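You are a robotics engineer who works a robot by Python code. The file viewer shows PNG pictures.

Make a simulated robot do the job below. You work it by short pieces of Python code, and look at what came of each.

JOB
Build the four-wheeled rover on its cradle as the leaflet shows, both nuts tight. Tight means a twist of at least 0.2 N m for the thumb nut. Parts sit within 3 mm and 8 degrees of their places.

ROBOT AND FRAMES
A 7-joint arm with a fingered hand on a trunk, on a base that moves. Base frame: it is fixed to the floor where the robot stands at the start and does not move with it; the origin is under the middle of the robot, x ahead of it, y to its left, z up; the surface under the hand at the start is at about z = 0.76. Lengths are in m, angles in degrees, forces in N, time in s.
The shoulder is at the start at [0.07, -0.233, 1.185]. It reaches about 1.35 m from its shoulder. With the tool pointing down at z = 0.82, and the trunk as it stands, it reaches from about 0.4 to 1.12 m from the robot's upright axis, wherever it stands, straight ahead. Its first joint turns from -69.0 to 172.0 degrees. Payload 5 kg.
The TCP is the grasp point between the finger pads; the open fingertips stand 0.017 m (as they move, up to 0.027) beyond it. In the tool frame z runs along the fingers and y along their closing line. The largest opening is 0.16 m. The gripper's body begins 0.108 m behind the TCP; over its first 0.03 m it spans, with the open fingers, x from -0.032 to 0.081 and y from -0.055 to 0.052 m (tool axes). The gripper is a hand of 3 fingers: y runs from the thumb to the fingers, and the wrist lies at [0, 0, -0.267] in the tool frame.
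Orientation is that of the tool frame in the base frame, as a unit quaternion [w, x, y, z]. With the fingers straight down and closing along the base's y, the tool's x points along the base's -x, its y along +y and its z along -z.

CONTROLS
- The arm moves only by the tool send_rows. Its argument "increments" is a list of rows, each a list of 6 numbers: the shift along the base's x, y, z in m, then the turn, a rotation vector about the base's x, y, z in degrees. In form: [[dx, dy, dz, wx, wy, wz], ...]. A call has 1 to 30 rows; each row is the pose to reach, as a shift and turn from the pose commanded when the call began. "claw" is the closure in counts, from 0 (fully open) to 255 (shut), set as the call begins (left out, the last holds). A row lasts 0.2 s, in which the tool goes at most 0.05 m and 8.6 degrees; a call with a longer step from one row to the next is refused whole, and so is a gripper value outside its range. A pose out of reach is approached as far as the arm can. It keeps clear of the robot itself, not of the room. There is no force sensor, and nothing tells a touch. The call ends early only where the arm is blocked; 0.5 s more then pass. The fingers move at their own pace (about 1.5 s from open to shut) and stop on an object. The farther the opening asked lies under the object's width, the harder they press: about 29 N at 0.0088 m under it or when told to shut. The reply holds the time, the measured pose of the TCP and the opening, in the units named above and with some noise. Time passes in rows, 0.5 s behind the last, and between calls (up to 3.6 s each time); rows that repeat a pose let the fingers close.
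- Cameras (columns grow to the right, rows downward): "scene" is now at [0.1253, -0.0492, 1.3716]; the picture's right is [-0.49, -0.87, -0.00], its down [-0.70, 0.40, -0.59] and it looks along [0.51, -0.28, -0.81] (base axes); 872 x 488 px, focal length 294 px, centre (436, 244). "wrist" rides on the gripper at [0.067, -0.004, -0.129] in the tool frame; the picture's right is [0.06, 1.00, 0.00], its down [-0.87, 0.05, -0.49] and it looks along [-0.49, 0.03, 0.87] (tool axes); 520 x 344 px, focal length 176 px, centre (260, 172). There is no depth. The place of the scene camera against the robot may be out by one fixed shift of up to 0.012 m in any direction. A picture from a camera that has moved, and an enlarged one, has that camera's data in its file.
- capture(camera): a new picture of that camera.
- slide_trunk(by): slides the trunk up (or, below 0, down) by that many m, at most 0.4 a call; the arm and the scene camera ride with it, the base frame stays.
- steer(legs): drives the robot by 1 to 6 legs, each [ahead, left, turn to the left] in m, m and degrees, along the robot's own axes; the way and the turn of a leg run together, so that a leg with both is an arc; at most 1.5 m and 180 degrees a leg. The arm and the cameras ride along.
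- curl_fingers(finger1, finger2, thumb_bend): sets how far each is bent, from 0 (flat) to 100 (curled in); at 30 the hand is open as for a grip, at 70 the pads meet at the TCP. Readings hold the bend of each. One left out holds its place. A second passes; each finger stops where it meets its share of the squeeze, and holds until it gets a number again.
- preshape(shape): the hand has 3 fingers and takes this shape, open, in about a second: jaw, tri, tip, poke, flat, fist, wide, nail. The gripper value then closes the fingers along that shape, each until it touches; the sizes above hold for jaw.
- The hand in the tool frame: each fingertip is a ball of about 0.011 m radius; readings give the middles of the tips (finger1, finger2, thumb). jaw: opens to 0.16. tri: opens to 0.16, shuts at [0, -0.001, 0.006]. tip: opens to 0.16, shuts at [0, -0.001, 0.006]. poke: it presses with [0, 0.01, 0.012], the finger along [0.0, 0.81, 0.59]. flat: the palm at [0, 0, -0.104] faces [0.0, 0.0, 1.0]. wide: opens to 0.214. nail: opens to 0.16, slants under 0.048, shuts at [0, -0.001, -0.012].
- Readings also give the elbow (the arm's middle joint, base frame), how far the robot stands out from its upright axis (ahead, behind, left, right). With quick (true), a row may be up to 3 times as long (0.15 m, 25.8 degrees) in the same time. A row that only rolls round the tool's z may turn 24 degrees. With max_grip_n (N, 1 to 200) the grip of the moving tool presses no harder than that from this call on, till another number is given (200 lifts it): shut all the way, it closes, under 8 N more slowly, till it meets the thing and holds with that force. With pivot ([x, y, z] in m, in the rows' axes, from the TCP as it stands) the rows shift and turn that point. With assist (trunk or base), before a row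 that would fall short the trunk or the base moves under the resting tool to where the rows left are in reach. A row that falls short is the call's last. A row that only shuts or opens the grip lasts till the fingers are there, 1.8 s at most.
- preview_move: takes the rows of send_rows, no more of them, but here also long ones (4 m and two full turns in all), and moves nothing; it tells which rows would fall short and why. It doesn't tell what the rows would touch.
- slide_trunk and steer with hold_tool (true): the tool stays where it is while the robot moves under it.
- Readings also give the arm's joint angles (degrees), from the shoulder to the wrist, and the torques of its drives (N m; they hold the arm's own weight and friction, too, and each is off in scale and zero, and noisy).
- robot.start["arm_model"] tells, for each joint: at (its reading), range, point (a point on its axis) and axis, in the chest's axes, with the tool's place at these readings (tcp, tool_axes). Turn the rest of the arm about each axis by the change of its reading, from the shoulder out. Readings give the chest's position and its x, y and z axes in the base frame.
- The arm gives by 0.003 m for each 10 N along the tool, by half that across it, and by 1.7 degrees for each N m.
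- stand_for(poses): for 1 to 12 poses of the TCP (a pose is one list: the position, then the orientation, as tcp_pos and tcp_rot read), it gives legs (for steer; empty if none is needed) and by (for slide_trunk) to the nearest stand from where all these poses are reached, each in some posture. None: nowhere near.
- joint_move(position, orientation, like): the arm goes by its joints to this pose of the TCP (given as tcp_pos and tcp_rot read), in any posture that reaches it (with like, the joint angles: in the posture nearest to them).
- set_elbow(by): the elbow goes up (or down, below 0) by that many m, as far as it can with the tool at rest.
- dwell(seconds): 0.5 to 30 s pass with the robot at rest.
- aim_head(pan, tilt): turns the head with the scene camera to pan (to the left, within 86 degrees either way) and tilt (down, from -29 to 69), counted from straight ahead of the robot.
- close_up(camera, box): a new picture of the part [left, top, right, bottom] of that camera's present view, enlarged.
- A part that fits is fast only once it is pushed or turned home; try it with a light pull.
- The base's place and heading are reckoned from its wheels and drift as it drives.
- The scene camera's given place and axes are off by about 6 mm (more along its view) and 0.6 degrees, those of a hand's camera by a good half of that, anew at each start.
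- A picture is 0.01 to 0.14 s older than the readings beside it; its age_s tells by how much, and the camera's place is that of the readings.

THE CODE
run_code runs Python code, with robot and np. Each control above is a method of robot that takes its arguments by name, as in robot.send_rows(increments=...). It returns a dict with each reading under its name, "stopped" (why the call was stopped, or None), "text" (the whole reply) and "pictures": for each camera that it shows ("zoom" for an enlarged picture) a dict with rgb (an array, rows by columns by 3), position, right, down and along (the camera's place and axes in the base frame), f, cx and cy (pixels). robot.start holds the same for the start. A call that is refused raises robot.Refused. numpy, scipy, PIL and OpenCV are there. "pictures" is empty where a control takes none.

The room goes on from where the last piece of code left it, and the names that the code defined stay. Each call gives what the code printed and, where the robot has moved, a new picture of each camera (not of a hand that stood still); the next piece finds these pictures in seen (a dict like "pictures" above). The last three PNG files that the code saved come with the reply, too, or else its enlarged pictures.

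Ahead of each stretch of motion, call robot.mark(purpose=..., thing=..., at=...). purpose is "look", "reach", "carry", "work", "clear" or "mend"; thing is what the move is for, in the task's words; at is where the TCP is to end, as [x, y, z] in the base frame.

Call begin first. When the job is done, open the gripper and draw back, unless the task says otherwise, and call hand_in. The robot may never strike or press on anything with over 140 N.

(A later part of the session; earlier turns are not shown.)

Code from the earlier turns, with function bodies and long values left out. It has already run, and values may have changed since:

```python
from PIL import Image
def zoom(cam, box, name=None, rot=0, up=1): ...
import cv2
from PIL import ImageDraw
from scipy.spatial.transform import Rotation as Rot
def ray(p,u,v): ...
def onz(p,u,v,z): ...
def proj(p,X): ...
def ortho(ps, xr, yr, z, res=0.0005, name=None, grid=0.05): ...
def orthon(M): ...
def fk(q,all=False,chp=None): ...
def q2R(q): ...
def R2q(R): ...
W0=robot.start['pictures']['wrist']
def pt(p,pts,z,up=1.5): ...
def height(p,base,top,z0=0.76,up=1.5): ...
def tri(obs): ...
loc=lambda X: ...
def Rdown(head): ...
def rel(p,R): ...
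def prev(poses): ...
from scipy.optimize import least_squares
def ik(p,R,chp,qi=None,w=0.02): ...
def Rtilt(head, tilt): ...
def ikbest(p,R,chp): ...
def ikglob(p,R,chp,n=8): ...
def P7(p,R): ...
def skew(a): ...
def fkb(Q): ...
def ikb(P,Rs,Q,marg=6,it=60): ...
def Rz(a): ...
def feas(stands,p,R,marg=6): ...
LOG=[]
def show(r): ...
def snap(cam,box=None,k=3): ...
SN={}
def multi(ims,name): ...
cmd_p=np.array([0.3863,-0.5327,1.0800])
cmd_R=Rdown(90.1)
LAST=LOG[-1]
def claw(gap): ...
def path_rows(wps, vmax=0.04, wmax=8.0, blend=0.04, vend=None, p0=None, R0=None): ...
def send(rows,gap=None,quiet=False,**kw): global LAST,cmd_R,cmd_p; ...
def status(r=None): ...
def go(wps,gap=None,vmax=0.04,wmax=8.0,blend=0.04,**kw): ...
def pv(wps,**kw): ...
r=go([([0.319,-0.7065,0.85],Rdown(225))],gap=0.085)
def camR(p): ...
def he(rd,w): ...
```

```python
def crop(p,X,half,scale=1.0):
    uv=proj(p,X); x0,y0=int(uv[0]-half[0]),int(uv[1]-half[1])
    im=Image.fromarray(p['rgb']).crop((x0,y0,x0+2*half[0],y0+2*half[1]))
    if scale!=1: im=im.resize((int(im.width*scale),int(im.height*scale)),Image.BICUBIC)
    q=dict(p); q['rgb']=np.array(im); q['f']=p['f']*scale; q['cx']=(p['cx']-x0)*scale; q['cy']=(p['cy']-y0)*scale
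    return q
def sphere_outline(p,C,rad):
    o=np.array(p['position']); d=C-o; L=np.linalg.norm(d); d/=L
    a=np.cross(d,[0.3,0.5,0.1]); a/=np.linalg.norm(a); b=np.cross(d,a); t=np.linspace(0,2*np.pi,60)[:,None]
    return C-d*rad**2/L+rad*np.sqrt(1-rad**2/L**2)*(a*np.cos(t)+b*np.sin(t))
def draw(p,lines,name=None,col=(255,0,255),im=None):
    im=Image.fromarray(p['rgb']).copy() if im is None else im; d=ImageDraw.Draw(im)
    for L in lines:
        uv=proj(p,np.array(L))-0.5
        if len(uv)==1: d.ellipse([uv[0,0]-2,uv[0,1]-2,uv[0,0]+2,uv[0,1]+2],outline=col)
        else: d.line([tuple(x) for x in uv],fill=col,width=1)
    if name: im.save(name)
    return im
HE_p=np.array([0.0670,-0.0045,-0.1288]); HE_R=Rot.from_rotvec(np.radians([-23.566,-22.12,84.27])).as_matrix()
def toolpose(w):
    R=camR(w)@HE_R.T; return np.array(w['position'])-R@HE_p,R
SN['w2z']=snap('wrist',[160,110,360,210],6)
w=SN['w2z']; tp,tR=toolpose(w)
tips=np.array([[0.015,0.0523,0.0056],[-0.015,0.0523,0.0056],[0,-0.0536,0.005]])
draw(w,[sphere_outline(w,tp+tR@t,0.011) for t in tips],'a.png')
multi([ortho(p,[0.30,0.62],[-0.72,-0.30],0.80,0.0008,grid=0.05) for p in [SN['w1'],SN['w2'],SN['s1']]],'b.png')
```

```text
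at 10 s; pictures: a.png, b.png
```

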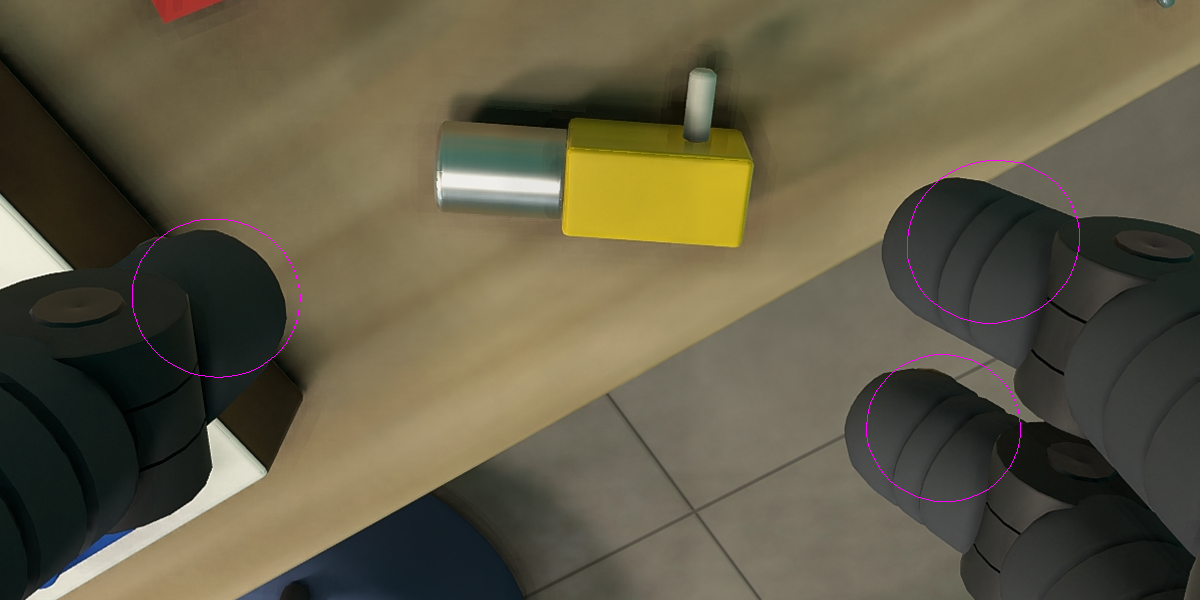

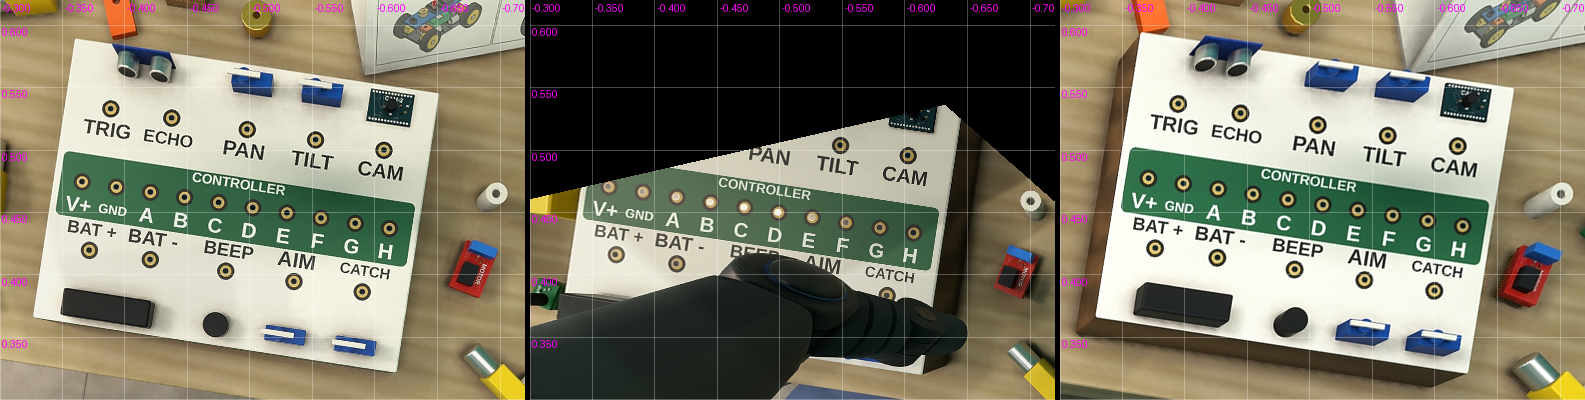

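```python
from scipy.ndimage import map_coordinates, gaussian_filter
DELTA={'wrist':np.zeros(6),'scene':np.zeros(6)}
def cor(p,d=None,extra=None):
    if p.get('cor'): return p
    cam=p.get('cam') or ('wrist' if p['rgb'].shape[1]==520 else 'scene')
    d=DELTA[cam] if d is None else d
    R=camR(p); q=dict(p); pos=np.array(p['position'])+R@d[:3]; R=R@Rot.from_rotvec(d[3:]).as_matrix()
    if extra is not None: pos=pos+extra[:3]; R=Rot.from_rotvec(extra[3:]).as_matrix()@R
    q.update(position=pos,right=R[:,0],down=R[:,1],along=R[:,2],cor=True,cam=cam,given=(np.array(p['position']),camR(p))); return q
def gray_ortho(p,xr,yr,z,res):
    return cv2.cvtColor(np.array(ortho(p,xr,yr,z,res,grid=0)),cv2.COLOR_RGB2GRAY).astype(np.float32)
BX,BY,RES=[0.30,0.62],[-0.72,-0.30],0.00025
REF=gray_ortho(SN['w1'],BX,BY,0.80,RES)
mask=np.zeros(REF.shape,np.uint8)
poly=np.array([[0.520,-0.365],[0.483,-0.630],[0.390,-0.615],[0.420,-0.345]])
cv2.fillPoly(mask,[np.int32([[(BY[1]-y)/RES,(BX[1]-x)/RES] for x,y in poly])],255)
FP=cv2.goodFeaturesToTrack(cv2.GaussianBlur(REF,(0,0),2),150,0.05,30,mask=mask,blockSize=15)[:,0].round().astype(int)
def o2w(c,r,z): return np.array([BX[1]-r*RES,BY[1]-c*RES,z])
def match_board(p,z=0.80,thr=0.85,sr=70):
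    G=gray_ortho(p,BX,BY,z,RES); out=[]; h=26
    for i,(c,r) in enumerate(FP):
        if r-h-sr<0 or c-h-sr<0: continue
        T=REF[r-h:r+h+1,c-h:c+h+1]; S=G[r-h-sr:r+h+sr+1,c-h-sr:c+h+sr+1]
        m=cv2.matchTemplate(S,T,cv2.TM_CCOEFF_NORMED); j,k=np.unravel_index(m.argmax(),m.shape)
        if m[j,k]<thr or min(j,k)<1 or j>m.shape[0]-2 or k>m.shape[1]-2: continue
        dj=0.5*(m[j-1,k]-m[j+1,k])/(m[j-1,k]-2*m[j,k]+m[j+1,k]); dk=0.5*(m[j,k-1]-m[j,k+1])/(m[j,k-1]-2*m[j,k]+m[j,k+1])
        out.append((i,proj(p,o2w(c-sr+k+dk,r-sr+j+dj,z))))
    return out
BOBS={'w1':[(i,proj(SN['w1'],o2w(c,r,0.80))) for i,(c,r) in enumerate(FP)]}
for k in ['w2','s1']: BOBS[k]=match_board(SN[k]); print(k,len(BOBS[k]))
# fingertip outlines
def edge_arc(p,c,r0,a0,a1,n=25,sr=16):
    g=gaussian_filter(p['rgb'].astype(np.float32),(1,1,0)); pts=[]
    for a in np.radians(np.linspace(a0,a1,n)):
        rr=np.arange(r0-sr,r0+sr,0.25); u=c[0]+rr*np.cos(a); v=c[1]-rr*np.sin(a)
        pr=np.stack([map_coordinates(g[...,ch],[v-0.5,u-0.5],order=1) for ch in range(3)],1)
        i=np.linalg.norm(np.gradient(pr,axis=0),axis=1).argmax(); pts.append((u[i],v[i]))
    return np.array(pts)
w=SN['w2z']
TIPOBS=[(w,tips[0],edge_arc(w,(962,255),78,95,215)),(w,tips[1],edge_arc(w,(912,435),66,95,215)),(w,tips[2],edge_arc(w,(205,308),80,-35,100))]
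im=Image.fromarray(w['rgb']); d=ImageDraw.Draw(im)
for _,_,e in TIPOBS:
    for u,v in e: d.ellipse([u-2,v-2,u+1,v+1],outline=(255,0,255))
im.save('a.png')
def tipres(wc,wg,t,e,rad):
    tp,tR=toolpose(wg); C=tp+tR@t; out=[]
    for u,v in e:
        o,dd=ray(wc,u,v); out.append(np.linalg.norm(np.cross(C-o,dd))-rad)
    return np.array(out)
def projmany(p,X): return proj(p,X)
def BA(views,verbose=True,sp=0.0003,sr=0.0007):
    nF=len(FP); names=list(views)
    def unpack(x): return x[:6],x[6:12],x[12],x[13],x[14:14+6*len(names)].reshape(-1,6)
    def f(x,ret=False):
        dw,ds,zb,rad,ex=unpack(x); res=[]; acc=np.zeros((nF,2)); wsum=np.zeros(nF); st=[]
        for n,e in zip(names,ex):
            p=cor(SN[n],dw if SN[n]['cam']=='wrist' else ds,e)
            ii=np.array([o[0] for o in BOBS[n]]); uv=np.array([o[1] for o in BOBS[n]])
            D=p['along']+np.outer((uv[:,0]-p['cx'])/p['f'],p['right'])+np.outer((uv[:,1]-p['cy'])/p['f'],p['down'])
            X=(p['position']+D*((zb-p['position'][2])/D[:,2])[:,None])[:,:2]
            acc[ii]+=X; wsum[ii]+=1; st.append((ii,X))
        M=acc/np.maximum(wsum,1)[:,None]
        for ii,X in st: res.append(((X-M[ii])/0.0002).ravel())
        if ret: return [np.median(np.abs(r))*0.2 for r in res],M
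        for wg,t,e in TIPOBS: res.append(tipres(cor(wg,dw),wg,t,e,rad)/0.0010)
        res+= [dw[:3]/0.004,dw[3:]/0.007,ds[:3]/0.012,ds[3:]/0.012,[(zb-0.8)/0.02,(rad-0.011)/0.001],(ex[:,:3]/sp).ravel(),(ex[:,3:]/sr).ravel()]
        return np.concatenate(res)
    x0=np.r_[DELTA['wrist'],DELTA['scene'],0.8,0.011,np.zeros(6*len(names))]
    s=least_squares(f,x0,loss='soft_l1',x_scale=0.001)
    dw,ds,zb,rad,ex=unpack(s.x); sd=np.sqrt(np.diag(np.linalg.inv(s.jac.T@s.jac)))
    if verbose:
        print('dw',dw[:3]*1e3,np.degrees(dw[3:]),'sd',sd[:3]*1e3,np.degrees(sd[3:6])); print('ds',ds[:3]*1e3,np.degrees(ds[3:])); print('zb',zb,sd[12],'rad',rad)
        for n,e,m in zip(names,ex,f(s.x,True)[0]): print(n,e[:3]*1e3,np.degrees(e[3:]),round(m,3))
        print([np.round(tipres(cor(wg,dw),wg,t,e,rad)[::6]*1e3,2) for wg,t,e in TIPOBS])
    return dw,ds,zb
dw,ds,ZB=BA(['w1','w2','s1'])
```

```text
w2 62
s1 88
dw [ 2.6577 -1.1393 -2.8989] [0.0636 0.081  0.0039] sd [0.2866 0.3737 1.1373] [0.0515 0.0969 0.1502]
ds [ 1.9349 -0.1452  3.5609] [-0.4931 -0.3749 -0.0845]
zb 0.7987618693625236 0.001283758486936986 rad 0.010869103567387631
w1 [-0.0137  0.1499 -0.2877] [0.0262 0.0187 0.0424] 0.011
w2 [ 0.0132 -0.1475  0.293 ] [ 0.0181  0.0011 -0.0309] 0.015
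s1 [ 0.0006 -0.0017 -0.0017] [0.0013 0.0008 0.0009] 0.017
[array([-0.19,  0.18,  0.15, -0.04, -0.35]), array([-0.52, -0.07, -0.01, -0.08, -0.33]), array([ 0.39,  0.12, -0.14,  0.16,  0.29])]
at 10 s; pictures: a.png
```

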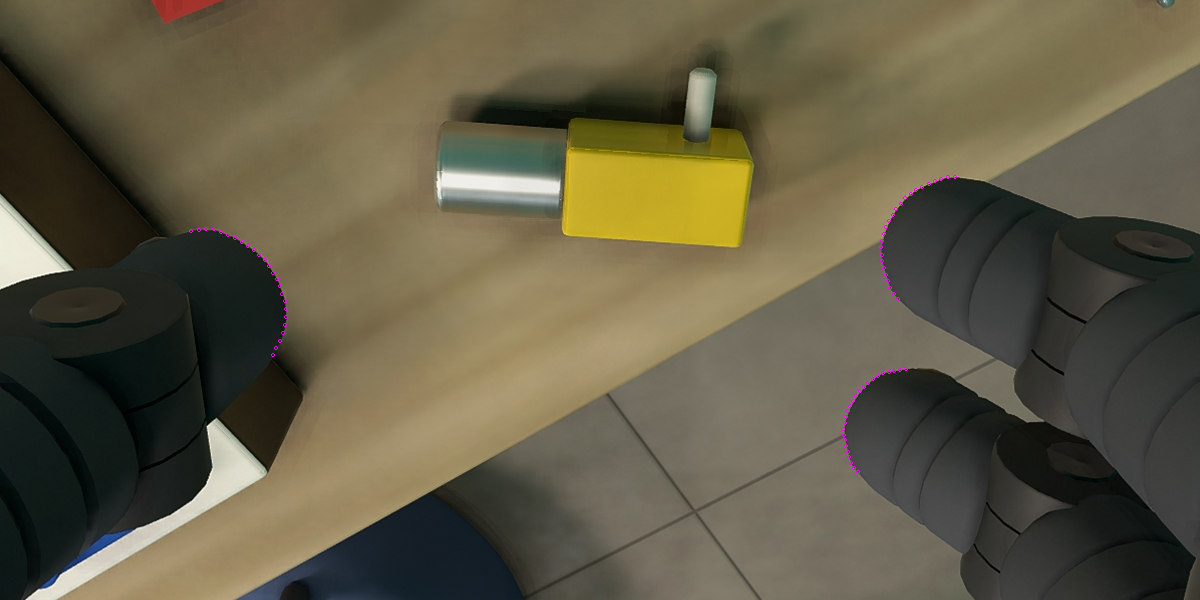

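```python
DELTA['wrist']=dw; DELTA['scene']=ds
src=r'''
import numpy as np, cv2
from PIL import Image, ImageDraw
from scipy.ndimage import map_coordinates, gaussian_filter
from scipy.optimize import least_squares
from scipy.spatial.transform import Rotation as Rot
def proj(p,X):
    X=np.asarray(X,float)-np.array(p['position']); w=X@np.array(p['along'])
    return np.stack([p['cx']+p['f']*(X@np.array(p['right']))/w, p['cy']+p['f']*(X@np.array(p['down']))/w],-1)
def Box(x,y,z,use='all',n=10): return dict(k='box',lo=np.array([x[0],y[0],z[0]],float),hi=np.array([x[1],y[1],z[1]],float),use=use,n=n)
def Cyl(c,ax,r,ext,use='all',n=10): return dict(k='cyl',c=np.array(c,float),ax=ax,r=r,ext=ext,use=use,n=n)
def Circ(c,ax,r,n=24): return dict(k='circ',c=np.array(c,float),ax=ax,r=r,n=n)
def Seg(a,b,n=10): return dict(k='seg',a=np.array(a,float),b=np.array(b,float),n=n)
def Rect(x,y,z,n=10):
    c=[(x[0],y[0],z),(x[1],y[0],z),(x[1],y[1],z),(x[0],y[1],z)]
    return [Seg(c[i],c[(i+1)%4],n) for i in range(4)]
E3=np.eye(3)
def samples(pr,o):
    P=[];T=[]; n=pr['n']; t=np.linspace(0.1,0.9,n)[:,None]
    def seg(a,b): P.append(a+(b-a)*t); T.append(np.tile((b-a)/max(np.linalg.norm(b-a),1e-9),(n,1)))
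    def circ(c,ax,r,m):
        u,v=E3[(ax+1)%3],E3[(ax+2)%3]; a=np.linspace(0,2*np.pi,m,endpoint=False)[:,None]
        P.append(c+r*(u*np.cos(a)+v*np.sin(a))); T.append(-u*np.sin(a)+v*np.cos(a))
    if pr['k']=='seg': seg(pr['a'],pr['b'])
    elif pr['k']=='circ': circ(pr['c'],pr['ax'],pr['r'],n)
    elif pr['use']=='none': pass
    elif pr['k']=='box':
        B=[pr['lo'],pr['hi']]
        for ax in range(3):
            u,v=(ax+1)%3,(ax+2)%3
            for i in (0,1):
                for j in (0,1):
                    a=np.zeros(3); a[u]=B[i][u]; a[v]=B[j][v]; b=a.copy(); a[ax]=B[0][ax]; b[ax]=B[1][ax]
                    top=(ax!=2 and (i if u==2 else j)==1); bot=(ax!=2 and not top)
                    if pr['use']=='top' and not top: continue
                    if pr['use']=='nobot' and bot: continue
                    seg(a,b)
    else:
        ax=pr['ax']; e=E3[ax]; c=pr['c']; r=pr['r']; us=pr['use']
        if us in('all','lo','lo+side','ends'): circ(c+e*pr['ext'][0],ax,r,n*3)
        if us in('all','hi','hi+side','ends'): circ(c+e*pr['ext'][1],ax,r,n*3)
        if us=='all' or 'side' in us:
            d=o-c; d=d-e*(d@e); L=max(np.linalg.norm(d),r*1.0001); d=d/np.linalg.norm(d); s=np.cross(e,d); ca=r/L; sa=np.sqrt(1-ca*ca)
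            for sg in (1,-1):
                q=c+r*(d*ca+sg*s*sa); seg(q+e*pr['ext'][0],q+e*pr['ext'][1])
    if not P: return np.zeros((0,3)),np.zeros((0,3))
    return np.concatenate(P),np.concatenate(T)
def hidden(prims,o,P,eps=0.00015):
    D=P-o; h=np.zeros(len(P),bool)
    for pr in prims:
        if pr['k']=='box':
            with np.errstate(divide='ignore',invalid='ignore'):
                a=(pr['lo']+eps-o)/D; b=(pr['hi']-eps-o)/D
            t0=np.minimum(a,b).max(1); t1=np.maximum(a,b).min(1); h|=(t0<t1)&(t0<1)&(t1>0)
        elif pr['k']=='cyl':
            ax=pr['ax']; k=[i for i in range(3) if i!=ax]; oo=o-pr['c']
            A=(D[:,k]**2).sum(1)+1e-15; B=D[:,k]@oo[k]; C=oo[k]@oo[k]-(pr['r']-eps)**2; di=B*B-A*C; sq=np.sqrt(np.maximum(di,0))
            with np.errstate(divide='ignore',invalid='ignore'):
                a=(pr['ext'][0]+eps-oo[ax])/D[:,ax]; b=(pr['ext'][1]-eps-oo[ax])/D[:,ax]
            t0=np.maximum((-B-sq)/A,np.minimum(a,b)); t1=np.minimum((-B+sq)/A,np.maximum(a,b)); h|=(di>0)&(t0<t1)&(t0<1)&(t1>0)
    return h
def hid_sph(sph,o,P):
    D=P-o; L=np.linalg.norm(D,axis=1); D=D/L[:,None]; h=np.zeros(len(P),bool)
    for c,r in sph:
        t=D@(c-o); h|=(t<L+r*0.3)&(np.linalg.norm(c-o-D*t[:,None],axis=1)<r)
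    return h
def poseR(v): return Rot.from_euler('ZYX',[v.get('yaw',0),v.get('pitch',0),v.get('roll',0)],degrees=True).as_matrix()
def pose_of(v):
    p=np.array([v['x'],v['y'],v['z']]); R=poseR(v)
    if 'base' in v: p=v['base'][0]+v['base'][1]@p; R=v['base'][1]@R
    return p,R
def model_pts(model,v,p,vis=False,occ=None):
    c,R=pose_of(v); o=R.T@(p['position']-c); prims=model(v)
    S=[samples(pr,o) for pr in prims]; P=np.concatenate([s[0] for s in S]); T=np.concatenate([s[1] for s in S])
    W=P@R.T+c
    if not vis: return W
    h=hidden(prims,o,P)
    if 'sph' in p: h|=hid_sph(p['sph'],p['position'],W)
    for m2,v2 in (occ or []):
        c2,R2=pose_of(v2); h|=hidden(m2(v2),R2.T@(p['position']-c2),(W-c2)@R2,eps=-0.0003)
    uv=proj(p,W); H,Wd=p['rgb'].shape[:2]
    h|=(uv[:,0]<3)|(uv[:,1]<3)|(uv[:,0]>Wd-3)|(uv[:,1]>H-3)|((W-p['position'])@p['along']<0.01)
    return W,T@R.T,~h
def fit(model,v,free,views,search=(0.003,0.0015,0.0008,0.0005),prior=None,occ=None,verbose=True,gmin=1.5,wts=None):
    v=dict(v); v0=dict(v); prior=prior or {}
    sc=np.array([1.0 if k in('yaw','pitch','roll') else 0.001 for k in free])
    G=[gaussian_filter(np.sqrt(p['rgb'].astype(np.float32)*255),(0.8,0.8,0)) for p in views]
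    for s in search:
        obs=[]
        for p,g in zip(views,G):
            W,T,m=model_pts(model,v,p,True,occ); idx=np.where(m)[0]
            if len(idx)==0: obs.append(None); continue
            uv=proj(p,W[idx]); tn=proj(p,W[idx]+T[idx]*1e-4)-uv; tn/=np.linalg.norm(tn,axis=1)[:,None]+1e-12; nr=np.stack([-tn[:,1],tn[:,0]],1)
            mpp=np.median((W[idx]-p['position'])@p['along'])/p['f']; sp=max(s/mpp,2.0); rr=np.arange(-sp,sp+0.01,0.25)
            pr=0
            for off in (-2,0,2):
                Q=uv[:,None]+nr[:,None]*rr[None,:,None]+tn[:,None]*off
                pr=pr+np.stack([map_coordinates(g[...,ch],[Q[...,1]-0.5,Q[...,0]-0.5],order=1,mode='nearest') for ch in range(3)],-1)/3
            gr=np.linalg.norm(np.gradient(pr,axis=1),axis=2)*4; gr=gaussian_filter(gr,(0,2),mode='nearest')
            pk=np.zeros_like(gr,bool); pk[:,1:-1]=(gr[:,1:-1]>=gr[:,:-2])&(gr[:,1:-1]>=gr[:,2:])
            scr=np.sqrt(gr)*pk*np.exp(-0.5*(rr/(sp*0.8))**2); j=scr.argmax(1); gm=(gr*pk)[np.arange(len(j)),j]; ok=gm>gmin
            obs.append((idx[ok],(uv+nr*rr[j][:,None])[ok],nr[ok],mpp,np.minimum(gm[ok]/8,1)))
        def f(x,ret=False):
            vv=dict(v); vv.update({k:a*b for k,a,b in zip(free,x,sc)}); res=[]
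            for n,(p,ob) in enumerate(zip(views,obs)):
                if ob is None: continue
                idx,q,nr,mpp,w=ob; e=((proj(p,model_pts(model,vv,p)[idx])-q)*nr).sum(1)
                res.append(e*mpp*1000 if ret else e*mpp/(0.00012+mpp*0.5+s*0.15)*w*(1 if wts is None else wts[n]))
            if ret: return res
            return np.concatenate(res+[[(vv[k]-v0[k])/sd for k,sd in prior.items() if k in free]])
        r=least_squares(f,np.array([v.get(k,0) for k in free])/sc,loss='cauchy',diff_step=None,max_nfev=25,jac=lambda x:np.stack([(f(x+d*0.01)-f(x-d*0.01))/0.02 for d in np.eye(len(x))],1))
        v.update({k:float(a*b) for k,a,b in zip(free,r.x,sc)})
    if verbose:
        sd=np.sqrt(np.diag(np.linalg.pinv(r.jac.T@r.jac)))
        print(' '.join('%s=%.4f(%.2f)'%(k,v[k],e) if c<1 else '%s=%.2f(%.2f)'%(k,v[k],e) for k,e,c in zip(free,sd,sc)),'| n,med mm',[(len(e),round(float(np.median(np.abs(e))),2)) for e in f(r.x,True) if len(e)])
    return v
def overlay(p,items,size=600,margin=0.25,occ=None,focus=None):
    pts=[]
    for i,(model,v) in enumerate(items):
        W,T,m=model_pts(model,v,p,True,(occ or [])+[it for j,it in enumerate(items) if j!=i]); pts.append((proj(p,W[m]),proj(p,W[m]+T[m]*1e-4),proj(p,W)))
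    A=np.concatenate([q[2] for q in (pts if focus is None else pts[:focus])]); lo,hi=A.min(0),A.max(0); c=(lo+hi)/2; h=(hi-lo)/2+margin*max(hi-lo)/2
    H,Wd=p['rgb'].shape[:2]
    b=[int(max(0,c[0]-h[0])),int(max(0,c[1]-h[1])),int(min(Wd,c[0]+h[0])),int(min(H,c[1]+h[1]))]
    if b[2]-b[0]<5 or b[3]-b[1]<5: return Image.new('RGB',(10,10))
    s=size/max(b[2]-b[0],b[3]-b[1]); im=Image.fromarray(p['rgb']).crop(b); im=im.resize((int(im.width*s),int(im.height*s)),Image.BICUBIC); d=ImageDraw.Draw(im)
    sx,sy=im.width/(b[2]-b[0]),im.height/(b[3]-b[1])
    for (uv,uv2,_),col in zip(pts,[(255,0,255),(0,255,255),(255,60,0),(0,255,0)]*5):
        t=uv2-uv; t/=np.linalg.norm(t,axis=1)[:,None]+1e-12
        for q,tt in zip((uv-b[:2])*[sx,sy]-0.0,t): d.line([tuple(q-tt*2.5),tuple(q+tt*2.5)],fill=col)
    return im
'''
open('/workdir/runs/start0/mf.py','w').write(src)
exec(src)
def motor(v):
    L,Wd,H,cl,r,s=v['L'],v['W'],v['H'],v['cl'],v['r'],v['side']; x0=-(L+cl)/2
    ext=(0,v['sl']) if s>0 else (-v['sl'],0)
    return [Box((x0,x0+L),(-Wd/2,Wd/2),(0,H)),Cyl((x0+L,0,v['cz']),0,r,(0,cl),'hi+side'),Cyl((x0+v['sx'],s*Wd/2,v['sz']),1,v['sr'],ext,'side',5),Circ((x0+v['sx'],s*(Wd/2+v['sl']),v['sz']),1,v['sr']*0.8,8)]
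MOT=dict(L=0.037,W=0.018,H=0.022,cl=0.026,r=0.009,cz=0.011,sx=0.009,sz=0.011,sr=0.0027,sl=0.014)
v=dict(MOT,x=0.319,y=-0.7085,z=0.76,yaw=45,side=-1)
V=[cor(SN[k]) for k in ['w2z','w1','s2']]
v=fit(motor,v,['x','y','z','yaw'],V,search=(0.004,0.003,0.002))
v=fit(motor,v,['x','y','z','yaw','L','W','H','cl','r','cz','sx','sz','sr','sl'],V,search=(0.002,0.001,0.0007))
M4=v
multi([overlay(p,[(motor,v)],520) for p in V],'a.png')
```

```text
x=0.3186(0.09) y=-0.7070(0.10) z=0.7586(0.18) yaw=44.55(0.29) | n,med mm [(130, 0.8), (102, 0.69), (128, 0.48)]
x=0.3183(0.07) y=-0.7073(0.09) z=0.7609(0.34) yaw=44.09(0.21) L=0.0381(0.15) W=0.0203(0.29) H=0.0196(0.30) cl=0.0238(0.12) r=0.0091(0.06) cz=0.0089(0.37) sx=0.0072(0.49) sz=-0.0015(1.63) sr=0.0026(0.24) sl=0.0102(0.50) | n,med mm [(108, 0.12), (79, 0.21), (97, 0.15)]
at 10 s; pictures: a.png
```

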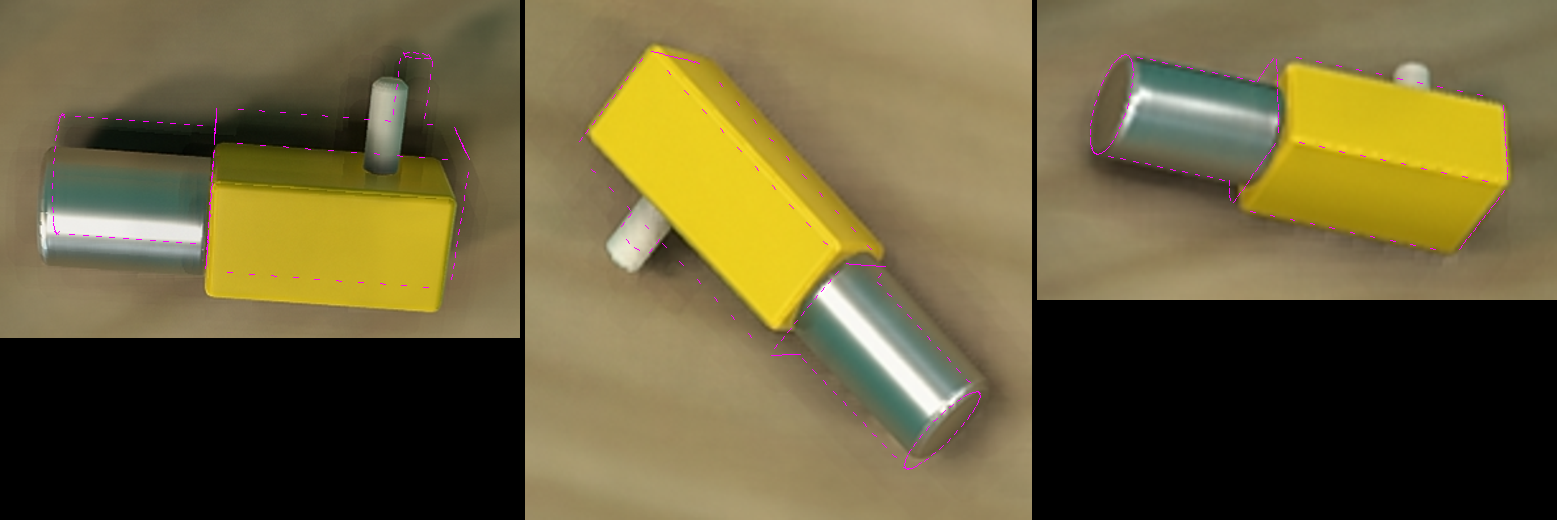

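```python
src2=r'''
def coarse(model,v,views,rxy=0.008,rz=0.0,ryaw=6,step=0.001,occ=None,verbose=True):
    data=[]
    for p in views:
        W,T,m=model_pts(model,v,p,True,occ); W,T=W[m],T[m]
        if len(W)<5: continue
        mpp=np.median((W-p['position'])@p['along'])/p['f']; sg=max(0.8,step*0.5/mpp)
        g=gaussian_filter(np.sqrt(p['rgb'].astype(np.float32)*255),(sg,sg,0)); gy,gx=np.gradient(g,axis=(0,1))
        uv=proj(p,W); tn=proj(p,W+T*1e-4)-uv; tn/=np.linalg.norm(tn,axis=1)[:,None]+1e-12
        data.append((p,W,tn,gx*sg,gy*sg))
    c,_=pose_of(v); r=np.arange(-rxy,rxy+1e-9,step); rzs=np.arange(-rz,rz+1e-9,step) if rz else [0]
    D=np.array([(a,b,z) for a in r for b in r for z in rzs]); best=(-1,)
    for dy in (np.arange(-ryaw,ryaw+1e-9,2) if ryaw else [0]):
        R=Rot.from_euler('z',dy,degrees=True).as_matrix(); sc=0
        for p,W,tn,gx,gy in data:
            uv=proj(p,((W-c)@R.T+c)[None]+D[:,None]); u=uv[...,0].astype(int).clip(0,gx.shape[1]-1); w=uv[...,1].astype(int).clip(0,gx.shape[0]-1)
            gn=np.linalg.norm(-gx[w,u]*tn[None,:,1,None]+gy[w,u]*tn[None,:,0,None],axis=-1)
            sc=sc+np.sqrt(np.minimum(gn,40)).mean(1)
        i=sc.argmax()
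        if sc[i]>best[0]: best=(sc[i],D[i],dy)
    v=dict(v); d=best[1] if 'base' not in v else v['base'][1].T@best[1]
    v['x']+=d[0]; v['y']+=d[1]; v['z']+=d[2]; v['yaw']=v.get('yaw',0)+best[2]*(1 if 'base' not in v else np.sign(v['base'][1][2,2]))
    if verbose: print('coarse',best[1]*1000,best[2],round(best[0],2))
    return v
'''
open('/workdir/runs/start0/mf.py','a').write(src2); exec(src2)
v=dict(MOT,x=0.319,y=-0.7085,z=0.76,yaw=45,side=-1)
v=coarse(motor,v,V,rz=0.004)
v=fit(motor,v,['x','y','z','yaw'],V,search=(0.0015,0.001))
v=fit(motor,v,['x','y','z','yaw','L','W','H','cl','r','cz','sx','sz','sr','sl'],V,search=(0.0015,0.001,0.0007))
M4=v
multi([overlay(p,[(motor,v)],520) for p in V],'a.png')
```

```text
coarse [-2.  5.  2.] 0.0 11.05
x=0.3171(0.06) y=-0.7034(0.07) z=0.7626(0.13) yaw=44.41(0.17) | n,med mm [(122, 0.28), (105, 0.27), (102, 0.42)]
x=0.3168(0.05) y=-0.7036(0.05) z=0.7636(0.23) yaw=44.21(0.14) L=0.0363(0.09) W=0.0181(0.12) H=0.0206(0.28) cl=0.0252(0.10) r=0.0091(0.07) cz=0.0102(0.27) sx=0.0083(0.32) sz=0.0080(1.40) sr=0.0036(0.16) sl=0.0136(0.40) | n,med mm [(138, 0.08), (121, 0.26), (117, 0.23)]
at 10 s; pictures: a.png
```

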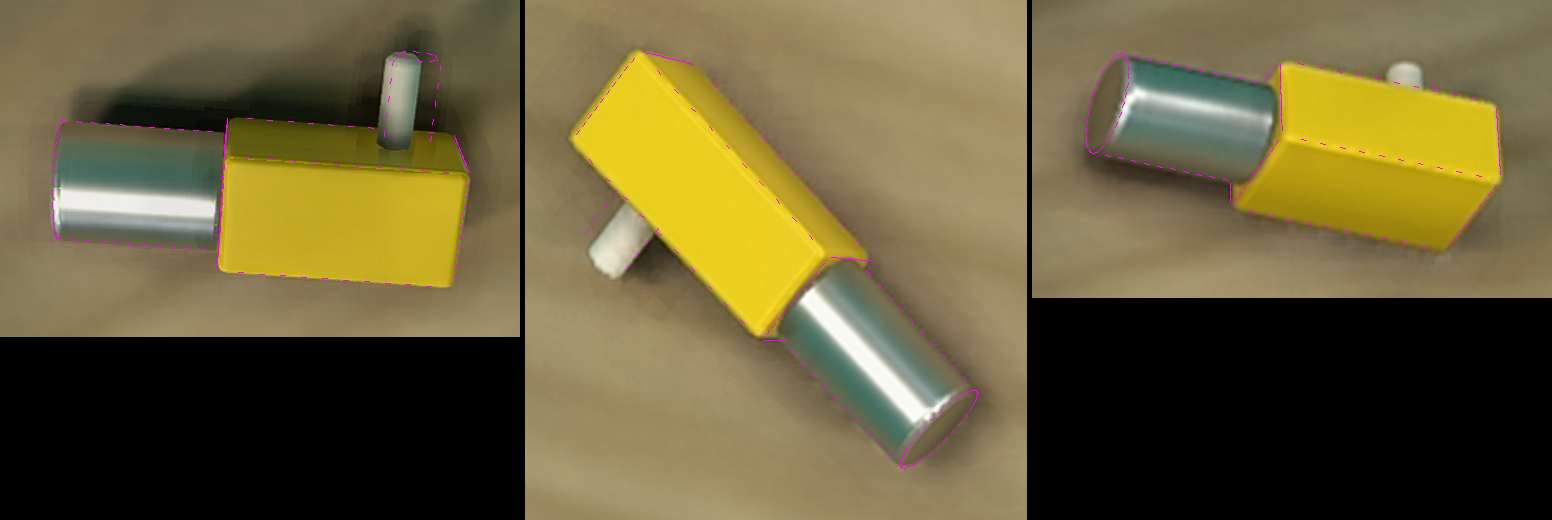

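```python
def chassis(v):
    X,Y,t,h=v['X'],v['Y'],v['t'],v['h']; xi,yi=v['xi'],v['yi']; out=[]
    def pocket(x,y):  # inner rectangle
        o=Rect(x,y,0,6)+Rect((x[0]-t,x[1]+t),(y[0]-t,y[1]+t),0,6)+Rect(x,y,-h,5)
        o+=[Box((x[0]-t,x[0]),(y[0]-t,y[1]+t),(-h,0),'none'),Box((x[1],x[1]+t),(y[0]-t,y[1]+t),(-h,0),'none'),Box((x[0]-t,x[1]+t),(y[0]-t,y[0]),(-h,0),'none'),Box((x[0]-t,x[1]+t),(y[1],y[1]+t),(-h,0),'none')]
        return o
    for sx in (1,-1):
        for sy in (1,-1): out+=pocket(sorted((sx*xi,sx*X)),sorted((sy*yi,sy*Y)))
    out+=pocket((-v['bx'],v['bx']),(-v['by'],v['by']))
    for sx in (1,-1):
        out+=[Cyl((sx*v['px'],0,0),2,v['sr'],(-h,v['sh']-0.002),'side',14),Circ((sx*v['px'],0,v['sh']),2,v['sr']*0.6,8)]
        for sy in (1,-1): out+=[Cyl((sx*v['px'],sy*v['py'],0),2,v['pr'],(-h,v['ph']-0.002),'side',8)]
    return out
CH=dict(x=0.485,y=-0.152,z=0.812,yaw=-8.8,X=0.080,Y=0.0465,t=0.0025,h=0.008,xi=0.016,yi=0.026,bx=0.029,by=0.0185,px=0.053,py=0.016,sr=0.003,pr=0.0025,sh=0.059,ph=0.024)
V=[cor(SN[k]) for k in ['w1','s1']]
v=coarse(chassis,CH,V,rxy=0.008,rz=0.004,ryaw=2)
v=fit(chassis,v,['x','y','z','yaw'],V,search=(0.0012,0.001))
v=fit(chassis,v,['x','y','z','yaw','X','Y','t','h','xi','yi','bx','by','px','py','sr','pr'],V,search=(0.001,0.0008,0.0007))
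CH=v
multi([overlay(p,[(chassis,v)],780,0.15) for p in V],'a.png')
```

```text
coarse [-1. -1.  0.] 0.0 6.36
x=0.4841(0.05) y=-0.1527(0.05) z=0.8116(0.09) yaw=-8.56(0.05) | n,med mm [(216, 0.25), (348, 0.28)]
x=0.4843(0.06) y=-0.1528(0.04) z=0.8112(0.08) yaw=-8.62(0.04) X=0.0800(0.11) Y=0.0469(0.09) t=0.0026(0.08) h=0.0089(0.35) xi=0.0160(0.10) yi=0.0261(0.09) bx=0.0290(0.14) by=0.0189(0.11) px=0.0534(0.08) py=0.0159(0.08) sr=0.0028(0.06) pr=0.0024(0.06) | n,med mm [(226, 0.14), (355, 0.22)]
at 10 s; pictures: a.png
```

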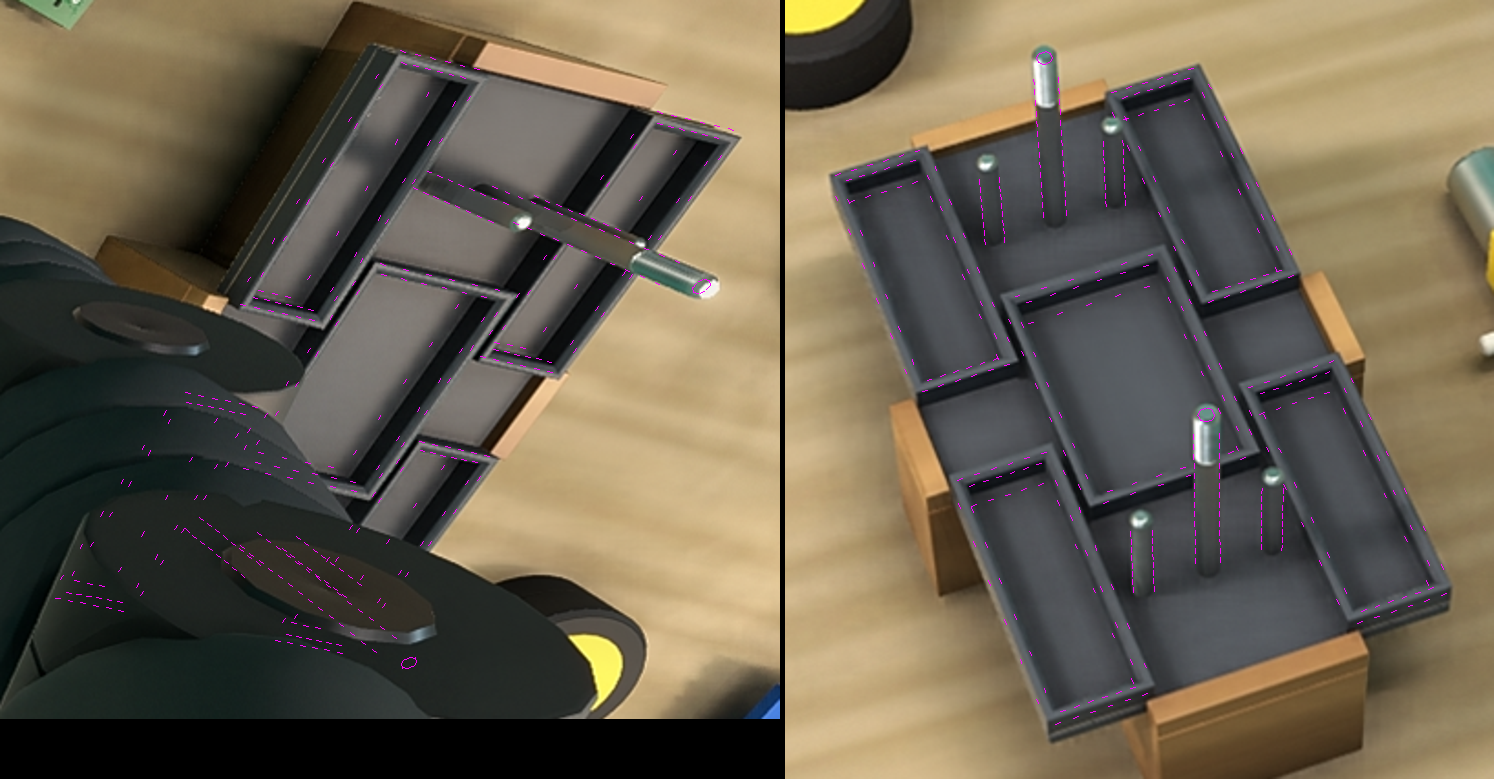

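```python
CH['h']=0.006
CH=fit(chassis,CH,['x','y','z','yaw','X','Y','t','h','xi','yi','bx','by','px','py','sr','pr'],V,search=(0.0008,0.0007))
def stop(v): return Rect((v['a'],v['b']),(-v['w'],v['w']),v['top'],12)
def stop2(v): return Rect((-v['sa'],v['sa']),(v['sb'],v['sc']),v['top'],12)
best=None
for top in [-0.002,0,0.002,0.004]:
    s=fit(stop,dict(CH,a=-0.091,b=-0.083,w=0.025,top=top),['a','b','w','top'],V,search=(0.002,0.001,0.0007))
multi([overlay(p,[(stop,s),(chassis,CH)],700,0.6,focus=1) for p in V],'a.png')
```

```text
x=0.4843(0.05) y=-0.1527(0.04) z=0.8112(0.09) yaw=-8.62(0.04) X=0.0799(0.10) Y=0.0467(0.11) t=0.0026(0.08) h=0.0056(0.16) xi=0.0160(0.10) yi=0.0260(0.09) bx=0.0290(0.14) by=0.0188(0.12) px=0.0534(0.07) py=0.0159(0.08) sr=0.0028(0.06) pr=0.0024(0.06) | n,med mm [(237, 0.13), (361, 0.24)]
a=-0.0897(0.14) b=-0.0829(0.12) w=0.0258(0.10) top=-0.0023(0.14) | n,med mm [(45, 0.12), (48, 0.22)]
a=-0.0897(0.14) b=-0.0828(0.12) w=0.0258(0.10) top=-0.0023(0.14) | n,med mm [(45, 0.12), (48, 0.12)]
a=-0.0917(0.21) b=-0.0830(0.12) w=0.0246(0.13) top=0.0021(0.30) | n,med mm [(27, 0.1), (29, 0.04)]
a=-0.0907(0.23) b=-0.0830(0.12) w=0.0243(0.14) top=0.0036(0.32) | n,med mm [(28, 0.15), (25, 0.2)]
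at 10 s; pictures: a.png
```

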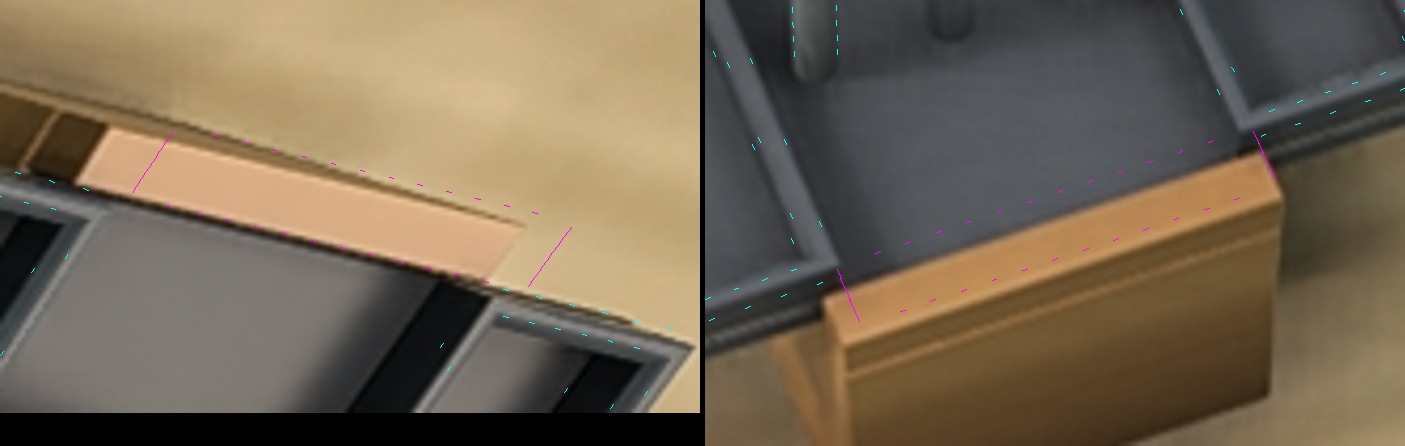

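```python
def now():
    w=robot.close_up(camera='wrist',box=[200,130,320,210])['pictures']['zoom']; return toolpose(w)
def heading(R): return np.degrees(np.arctan2(R[1,1],R[0,1]))
def rebase(rot=True):
    global cmd_p,cmd_R
    p,R=now(); d=p-cmd_p; e=np.degrees(Rot.from_matrix(R@cmd_R.T).as_rotvec()); print('rebase',(d*1000).round(2),e.round(2))
    cmd_p=p.copy()
    if rot: cmd_R=R.copy()
def where():
    p,R=now(); print('at',p,'off mm',((p-cmd_p)*1000).round(2),'deg',np.degrees(Rot.from_matrix(R@cmd_R.T).as_rotvec()).round(2)); return p,R
rebase()
r=go([([0.3171,-0.7033,0.784],Rdown(224.2))],vmax=0.025)
where()
SN['w3']=snap('wrist',[130,90,390,260],4)
Image.fromarray(SN['w3']['rgb']).save('a.png')
```

```text
rebase [-0.05  2.65  2.23] [-0.11 -0.1  -0.1 ]
t 11.2 tcp [0.3158, -0.7041, 0.7844] err mm [-1.3 -0.8  0.4] deg [ 0.11 -0.04  0.26] gap 0.0841 [49.0, 49.0, 49.0] [[0.0144, 0.0521, 0.0051], [-0.014, 0.0524, 0.0062], [-0.0005, -0.0536, 0.0048]]
   q [-9.3, 105.7, -40.4, 101.9, -38.5, 6.0, -124.2] tq [13.08, 49.54, 9.44, -0.19, 0.07, -0.37, -0.18] chest [-0.0764, 0.1105, 1.3534]
at [ 0.3155 -0.7031  0.7844] off mm [-1.57  0.17  0.38] deg [ 0.1  -0.01  0.06]
at 11 s; pictures: scene, wrist, a.png
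```

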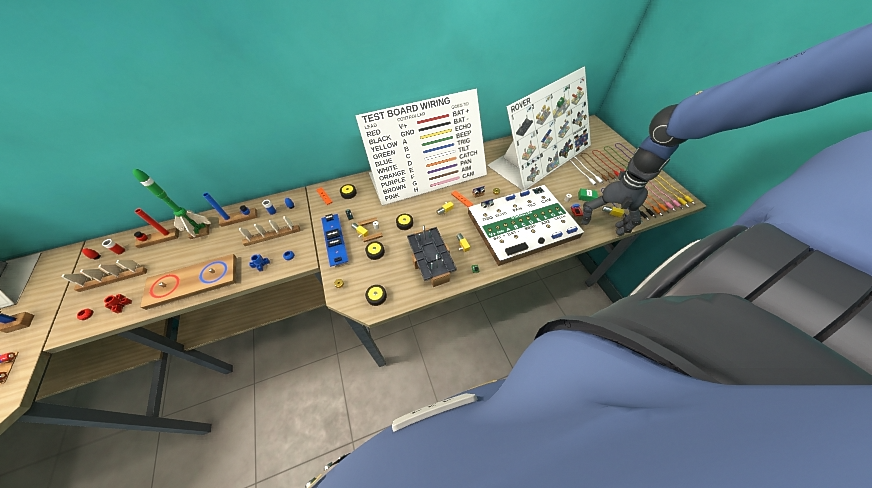

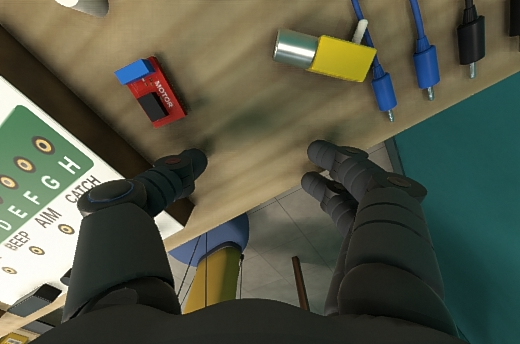

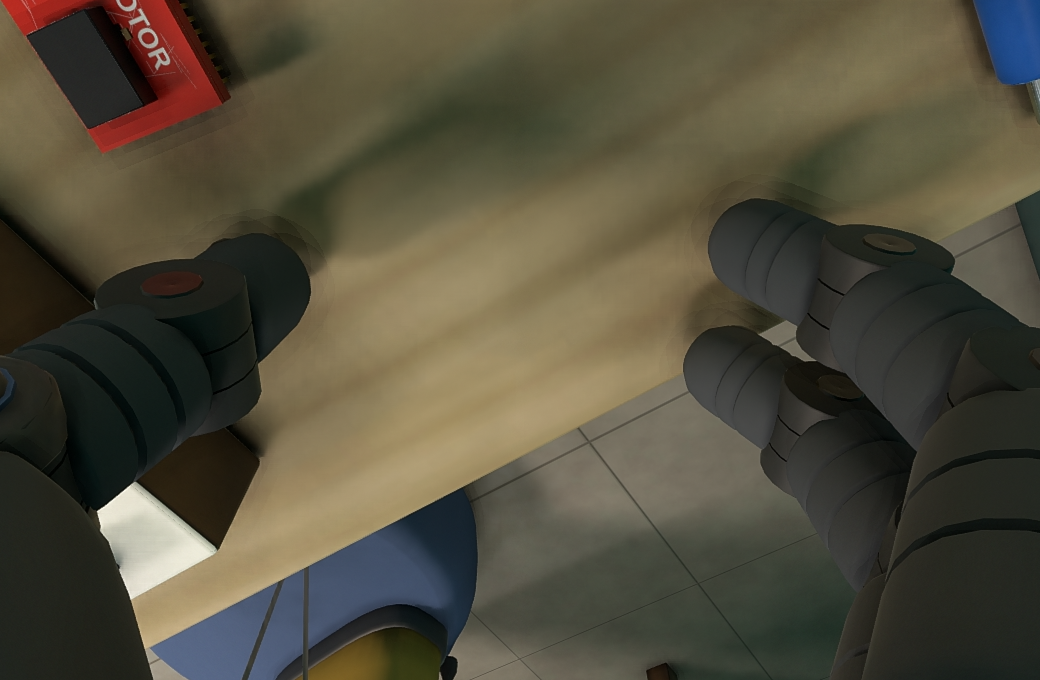

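```python
SN['w3b']=snap('wrist',[230,0,440,130],5)
Image.fromarray(SN['w3b']['rgb']).save('a.png')
SN['s3']=snap('scene',[550,165,695,246],6)
Image.fromarray(SN['s3']['rgb']).resize((1305,729),Image.BICUBIC).save('b.png')
print(LAST['text'])
```

```text
clock: 11.2
tcp_pos: [0.3158, -0.7041, 0.7844]
tcp_rot: [-0.001, 0.922, -0.387, 0.0]
finger_gap: 0.0841
shape: jaw
bend: [49.0, 49.0, 49.0]
fingertips: [[0.0144, 0.0521, 0.0051], [-0.014, 0.0524, 0.0062], [-0.0005, -0.0536, 0.0048]]
joint angles: [-9.3, 105.7, -40.4, 101.9, -38.5, 6.0, -124.2]
joint torques: [13.08, 49.54, 9.44, -0.19, 0.07, -0.37, -0.18]
elbow: [0.0396, -0.6639, 1.4764]
joints allow a turn about the tool's z of: [300.0, -80.0]
trunk travel left (down, up): [-0.745, 0.195]
robot x, y, heading: [-0.0789, 0.1204, 0.1]
stands out: [0.473, 0.28, 0.28, 0.905]
chest position: [-0.0764, 0.1105, 1.3534]
chest axes: [[1.0, -0.001, -0.0018], [0.001, 1.0, 0.0067], [0.0018, -0.0067, 1.0]]
head pan, tilt: [-29.4, 53.9]
at 11 s; pictures: a.png, b.png
```

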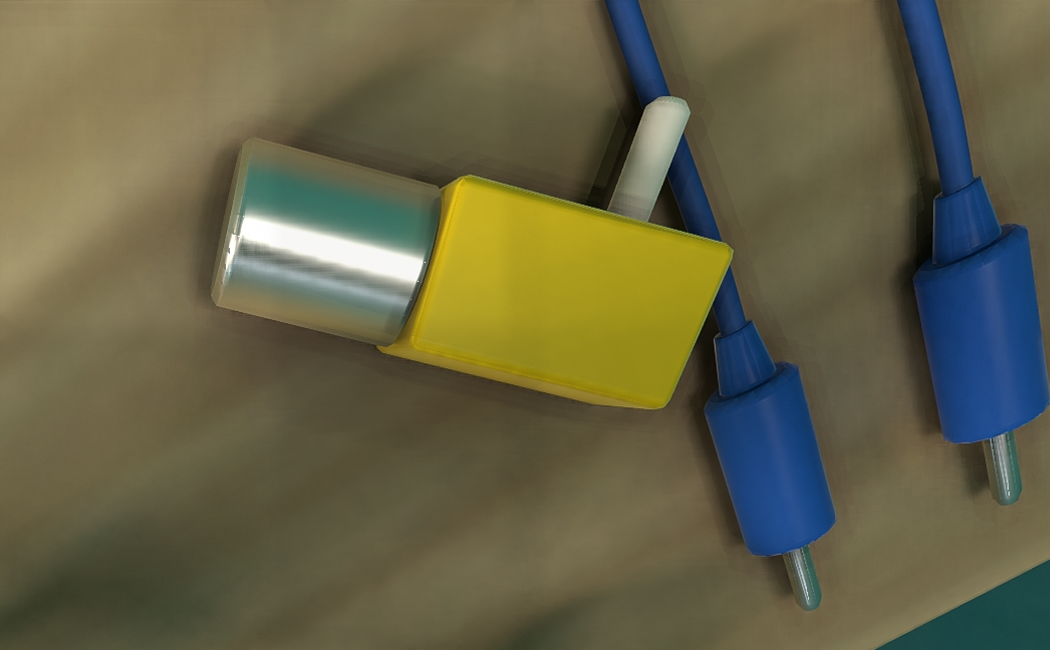

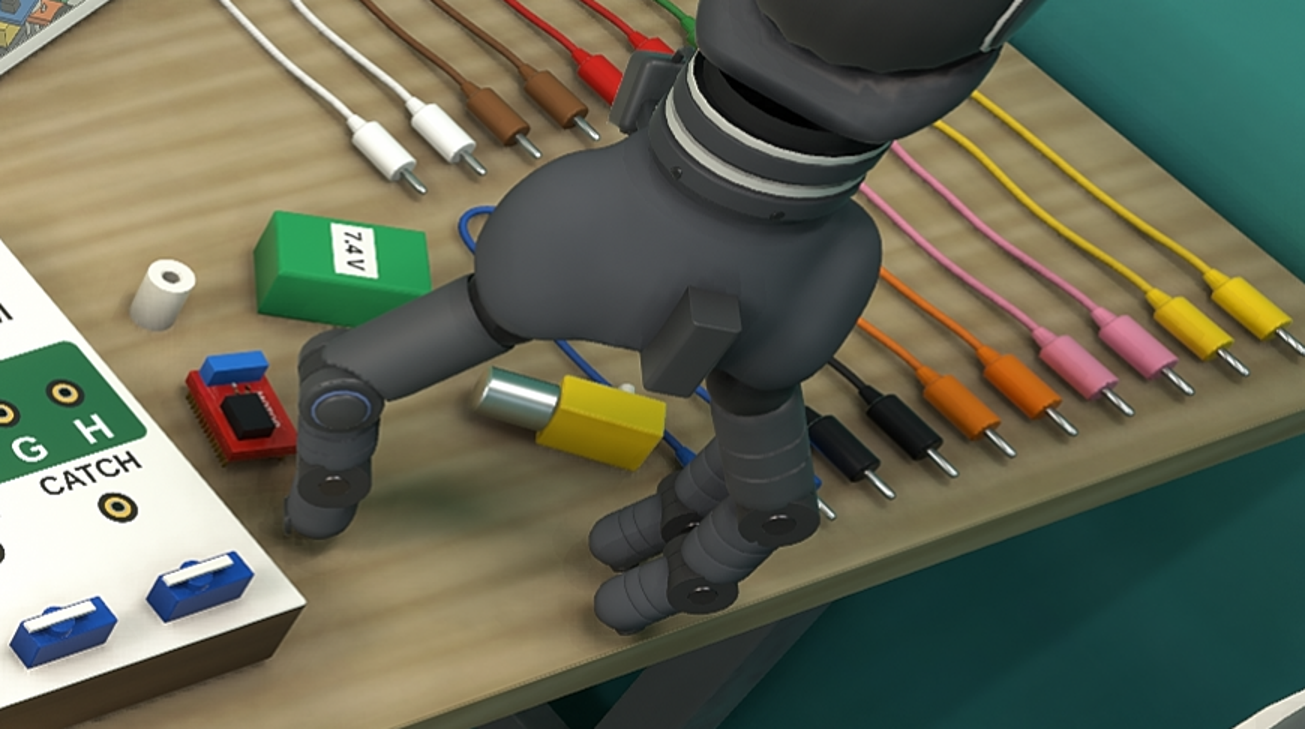

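```python
V=[cor(SN[k]) for k in ['w3b','s3']]
a=onz(V[0],598,292,0.7845); b=onz(V[0],440,262,0.7845); c=onz(V[0],697,330,0.7845)
yaw=np.degrees(np.arctan2(*(b-c)[1::-1])); d=np.array([np.cos(np.radians(yaw)),np.sin(np.radians(yaw)),0]); cc=c+d*0.031; print(cc,yaw)
MOT=dict(L=0.0365,W=0.018,H=0.0215,cl=0.0252,r=0.009,cz=0.011,sx=0.0095,sz=0.011,sr=0.0025,sl=0.014)
v=dict(MOT,x=cc[0],y=cc[1],z=0.763,yaw=yaw,side=-1)
v=coarse(motor,v,V,rxy=0.004,rz=0.003)
v=fit(motor,v,['x','y','z','yaw'],V,search=(0.0015,0.001))
v=fit(motor,v,['x','y','z','yaw','L','W','H','cl','r','cz','sx','sr','sl'],V,search=(0.001,0.0007,0.0005))
M4=v
multi([overlay(p,[(motor,v)],500) for p in V]+[ortho([V[0]],[0.29,0.40],[-0.83,-0.72],0.768,0.00022,grid=0.02)],'a.png')
```

```text
[ 0.3469 -0.7875  0.7845] 35.98695857202255
coarse [-1.  0.  1.] 0.0 7.81
x=0.3462(0.06) y=-0.7877(0.08) z=0.7633(0.17) yaw=36.08(0.13) | n,med mm [(134, 0.17), (98, 0.33)]
x=0.3461(0.05) y=-0.7878(0.05) z=0.7647(0.20) yaw=36.29(0.10) L=0.0364(0.12) W=0.0183(0.08) H=0.0199(0.25) cl=0.0247(0.11) r=0.0091(0.05) cz=0.0099(0.26) sx=0.0105(0.18) sr=0.0022(0.11) sl=0.0135(0.18) | n,med mm [(129, 0.06), (110, 0.14)]
at 11 s; pictures: a.png
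```

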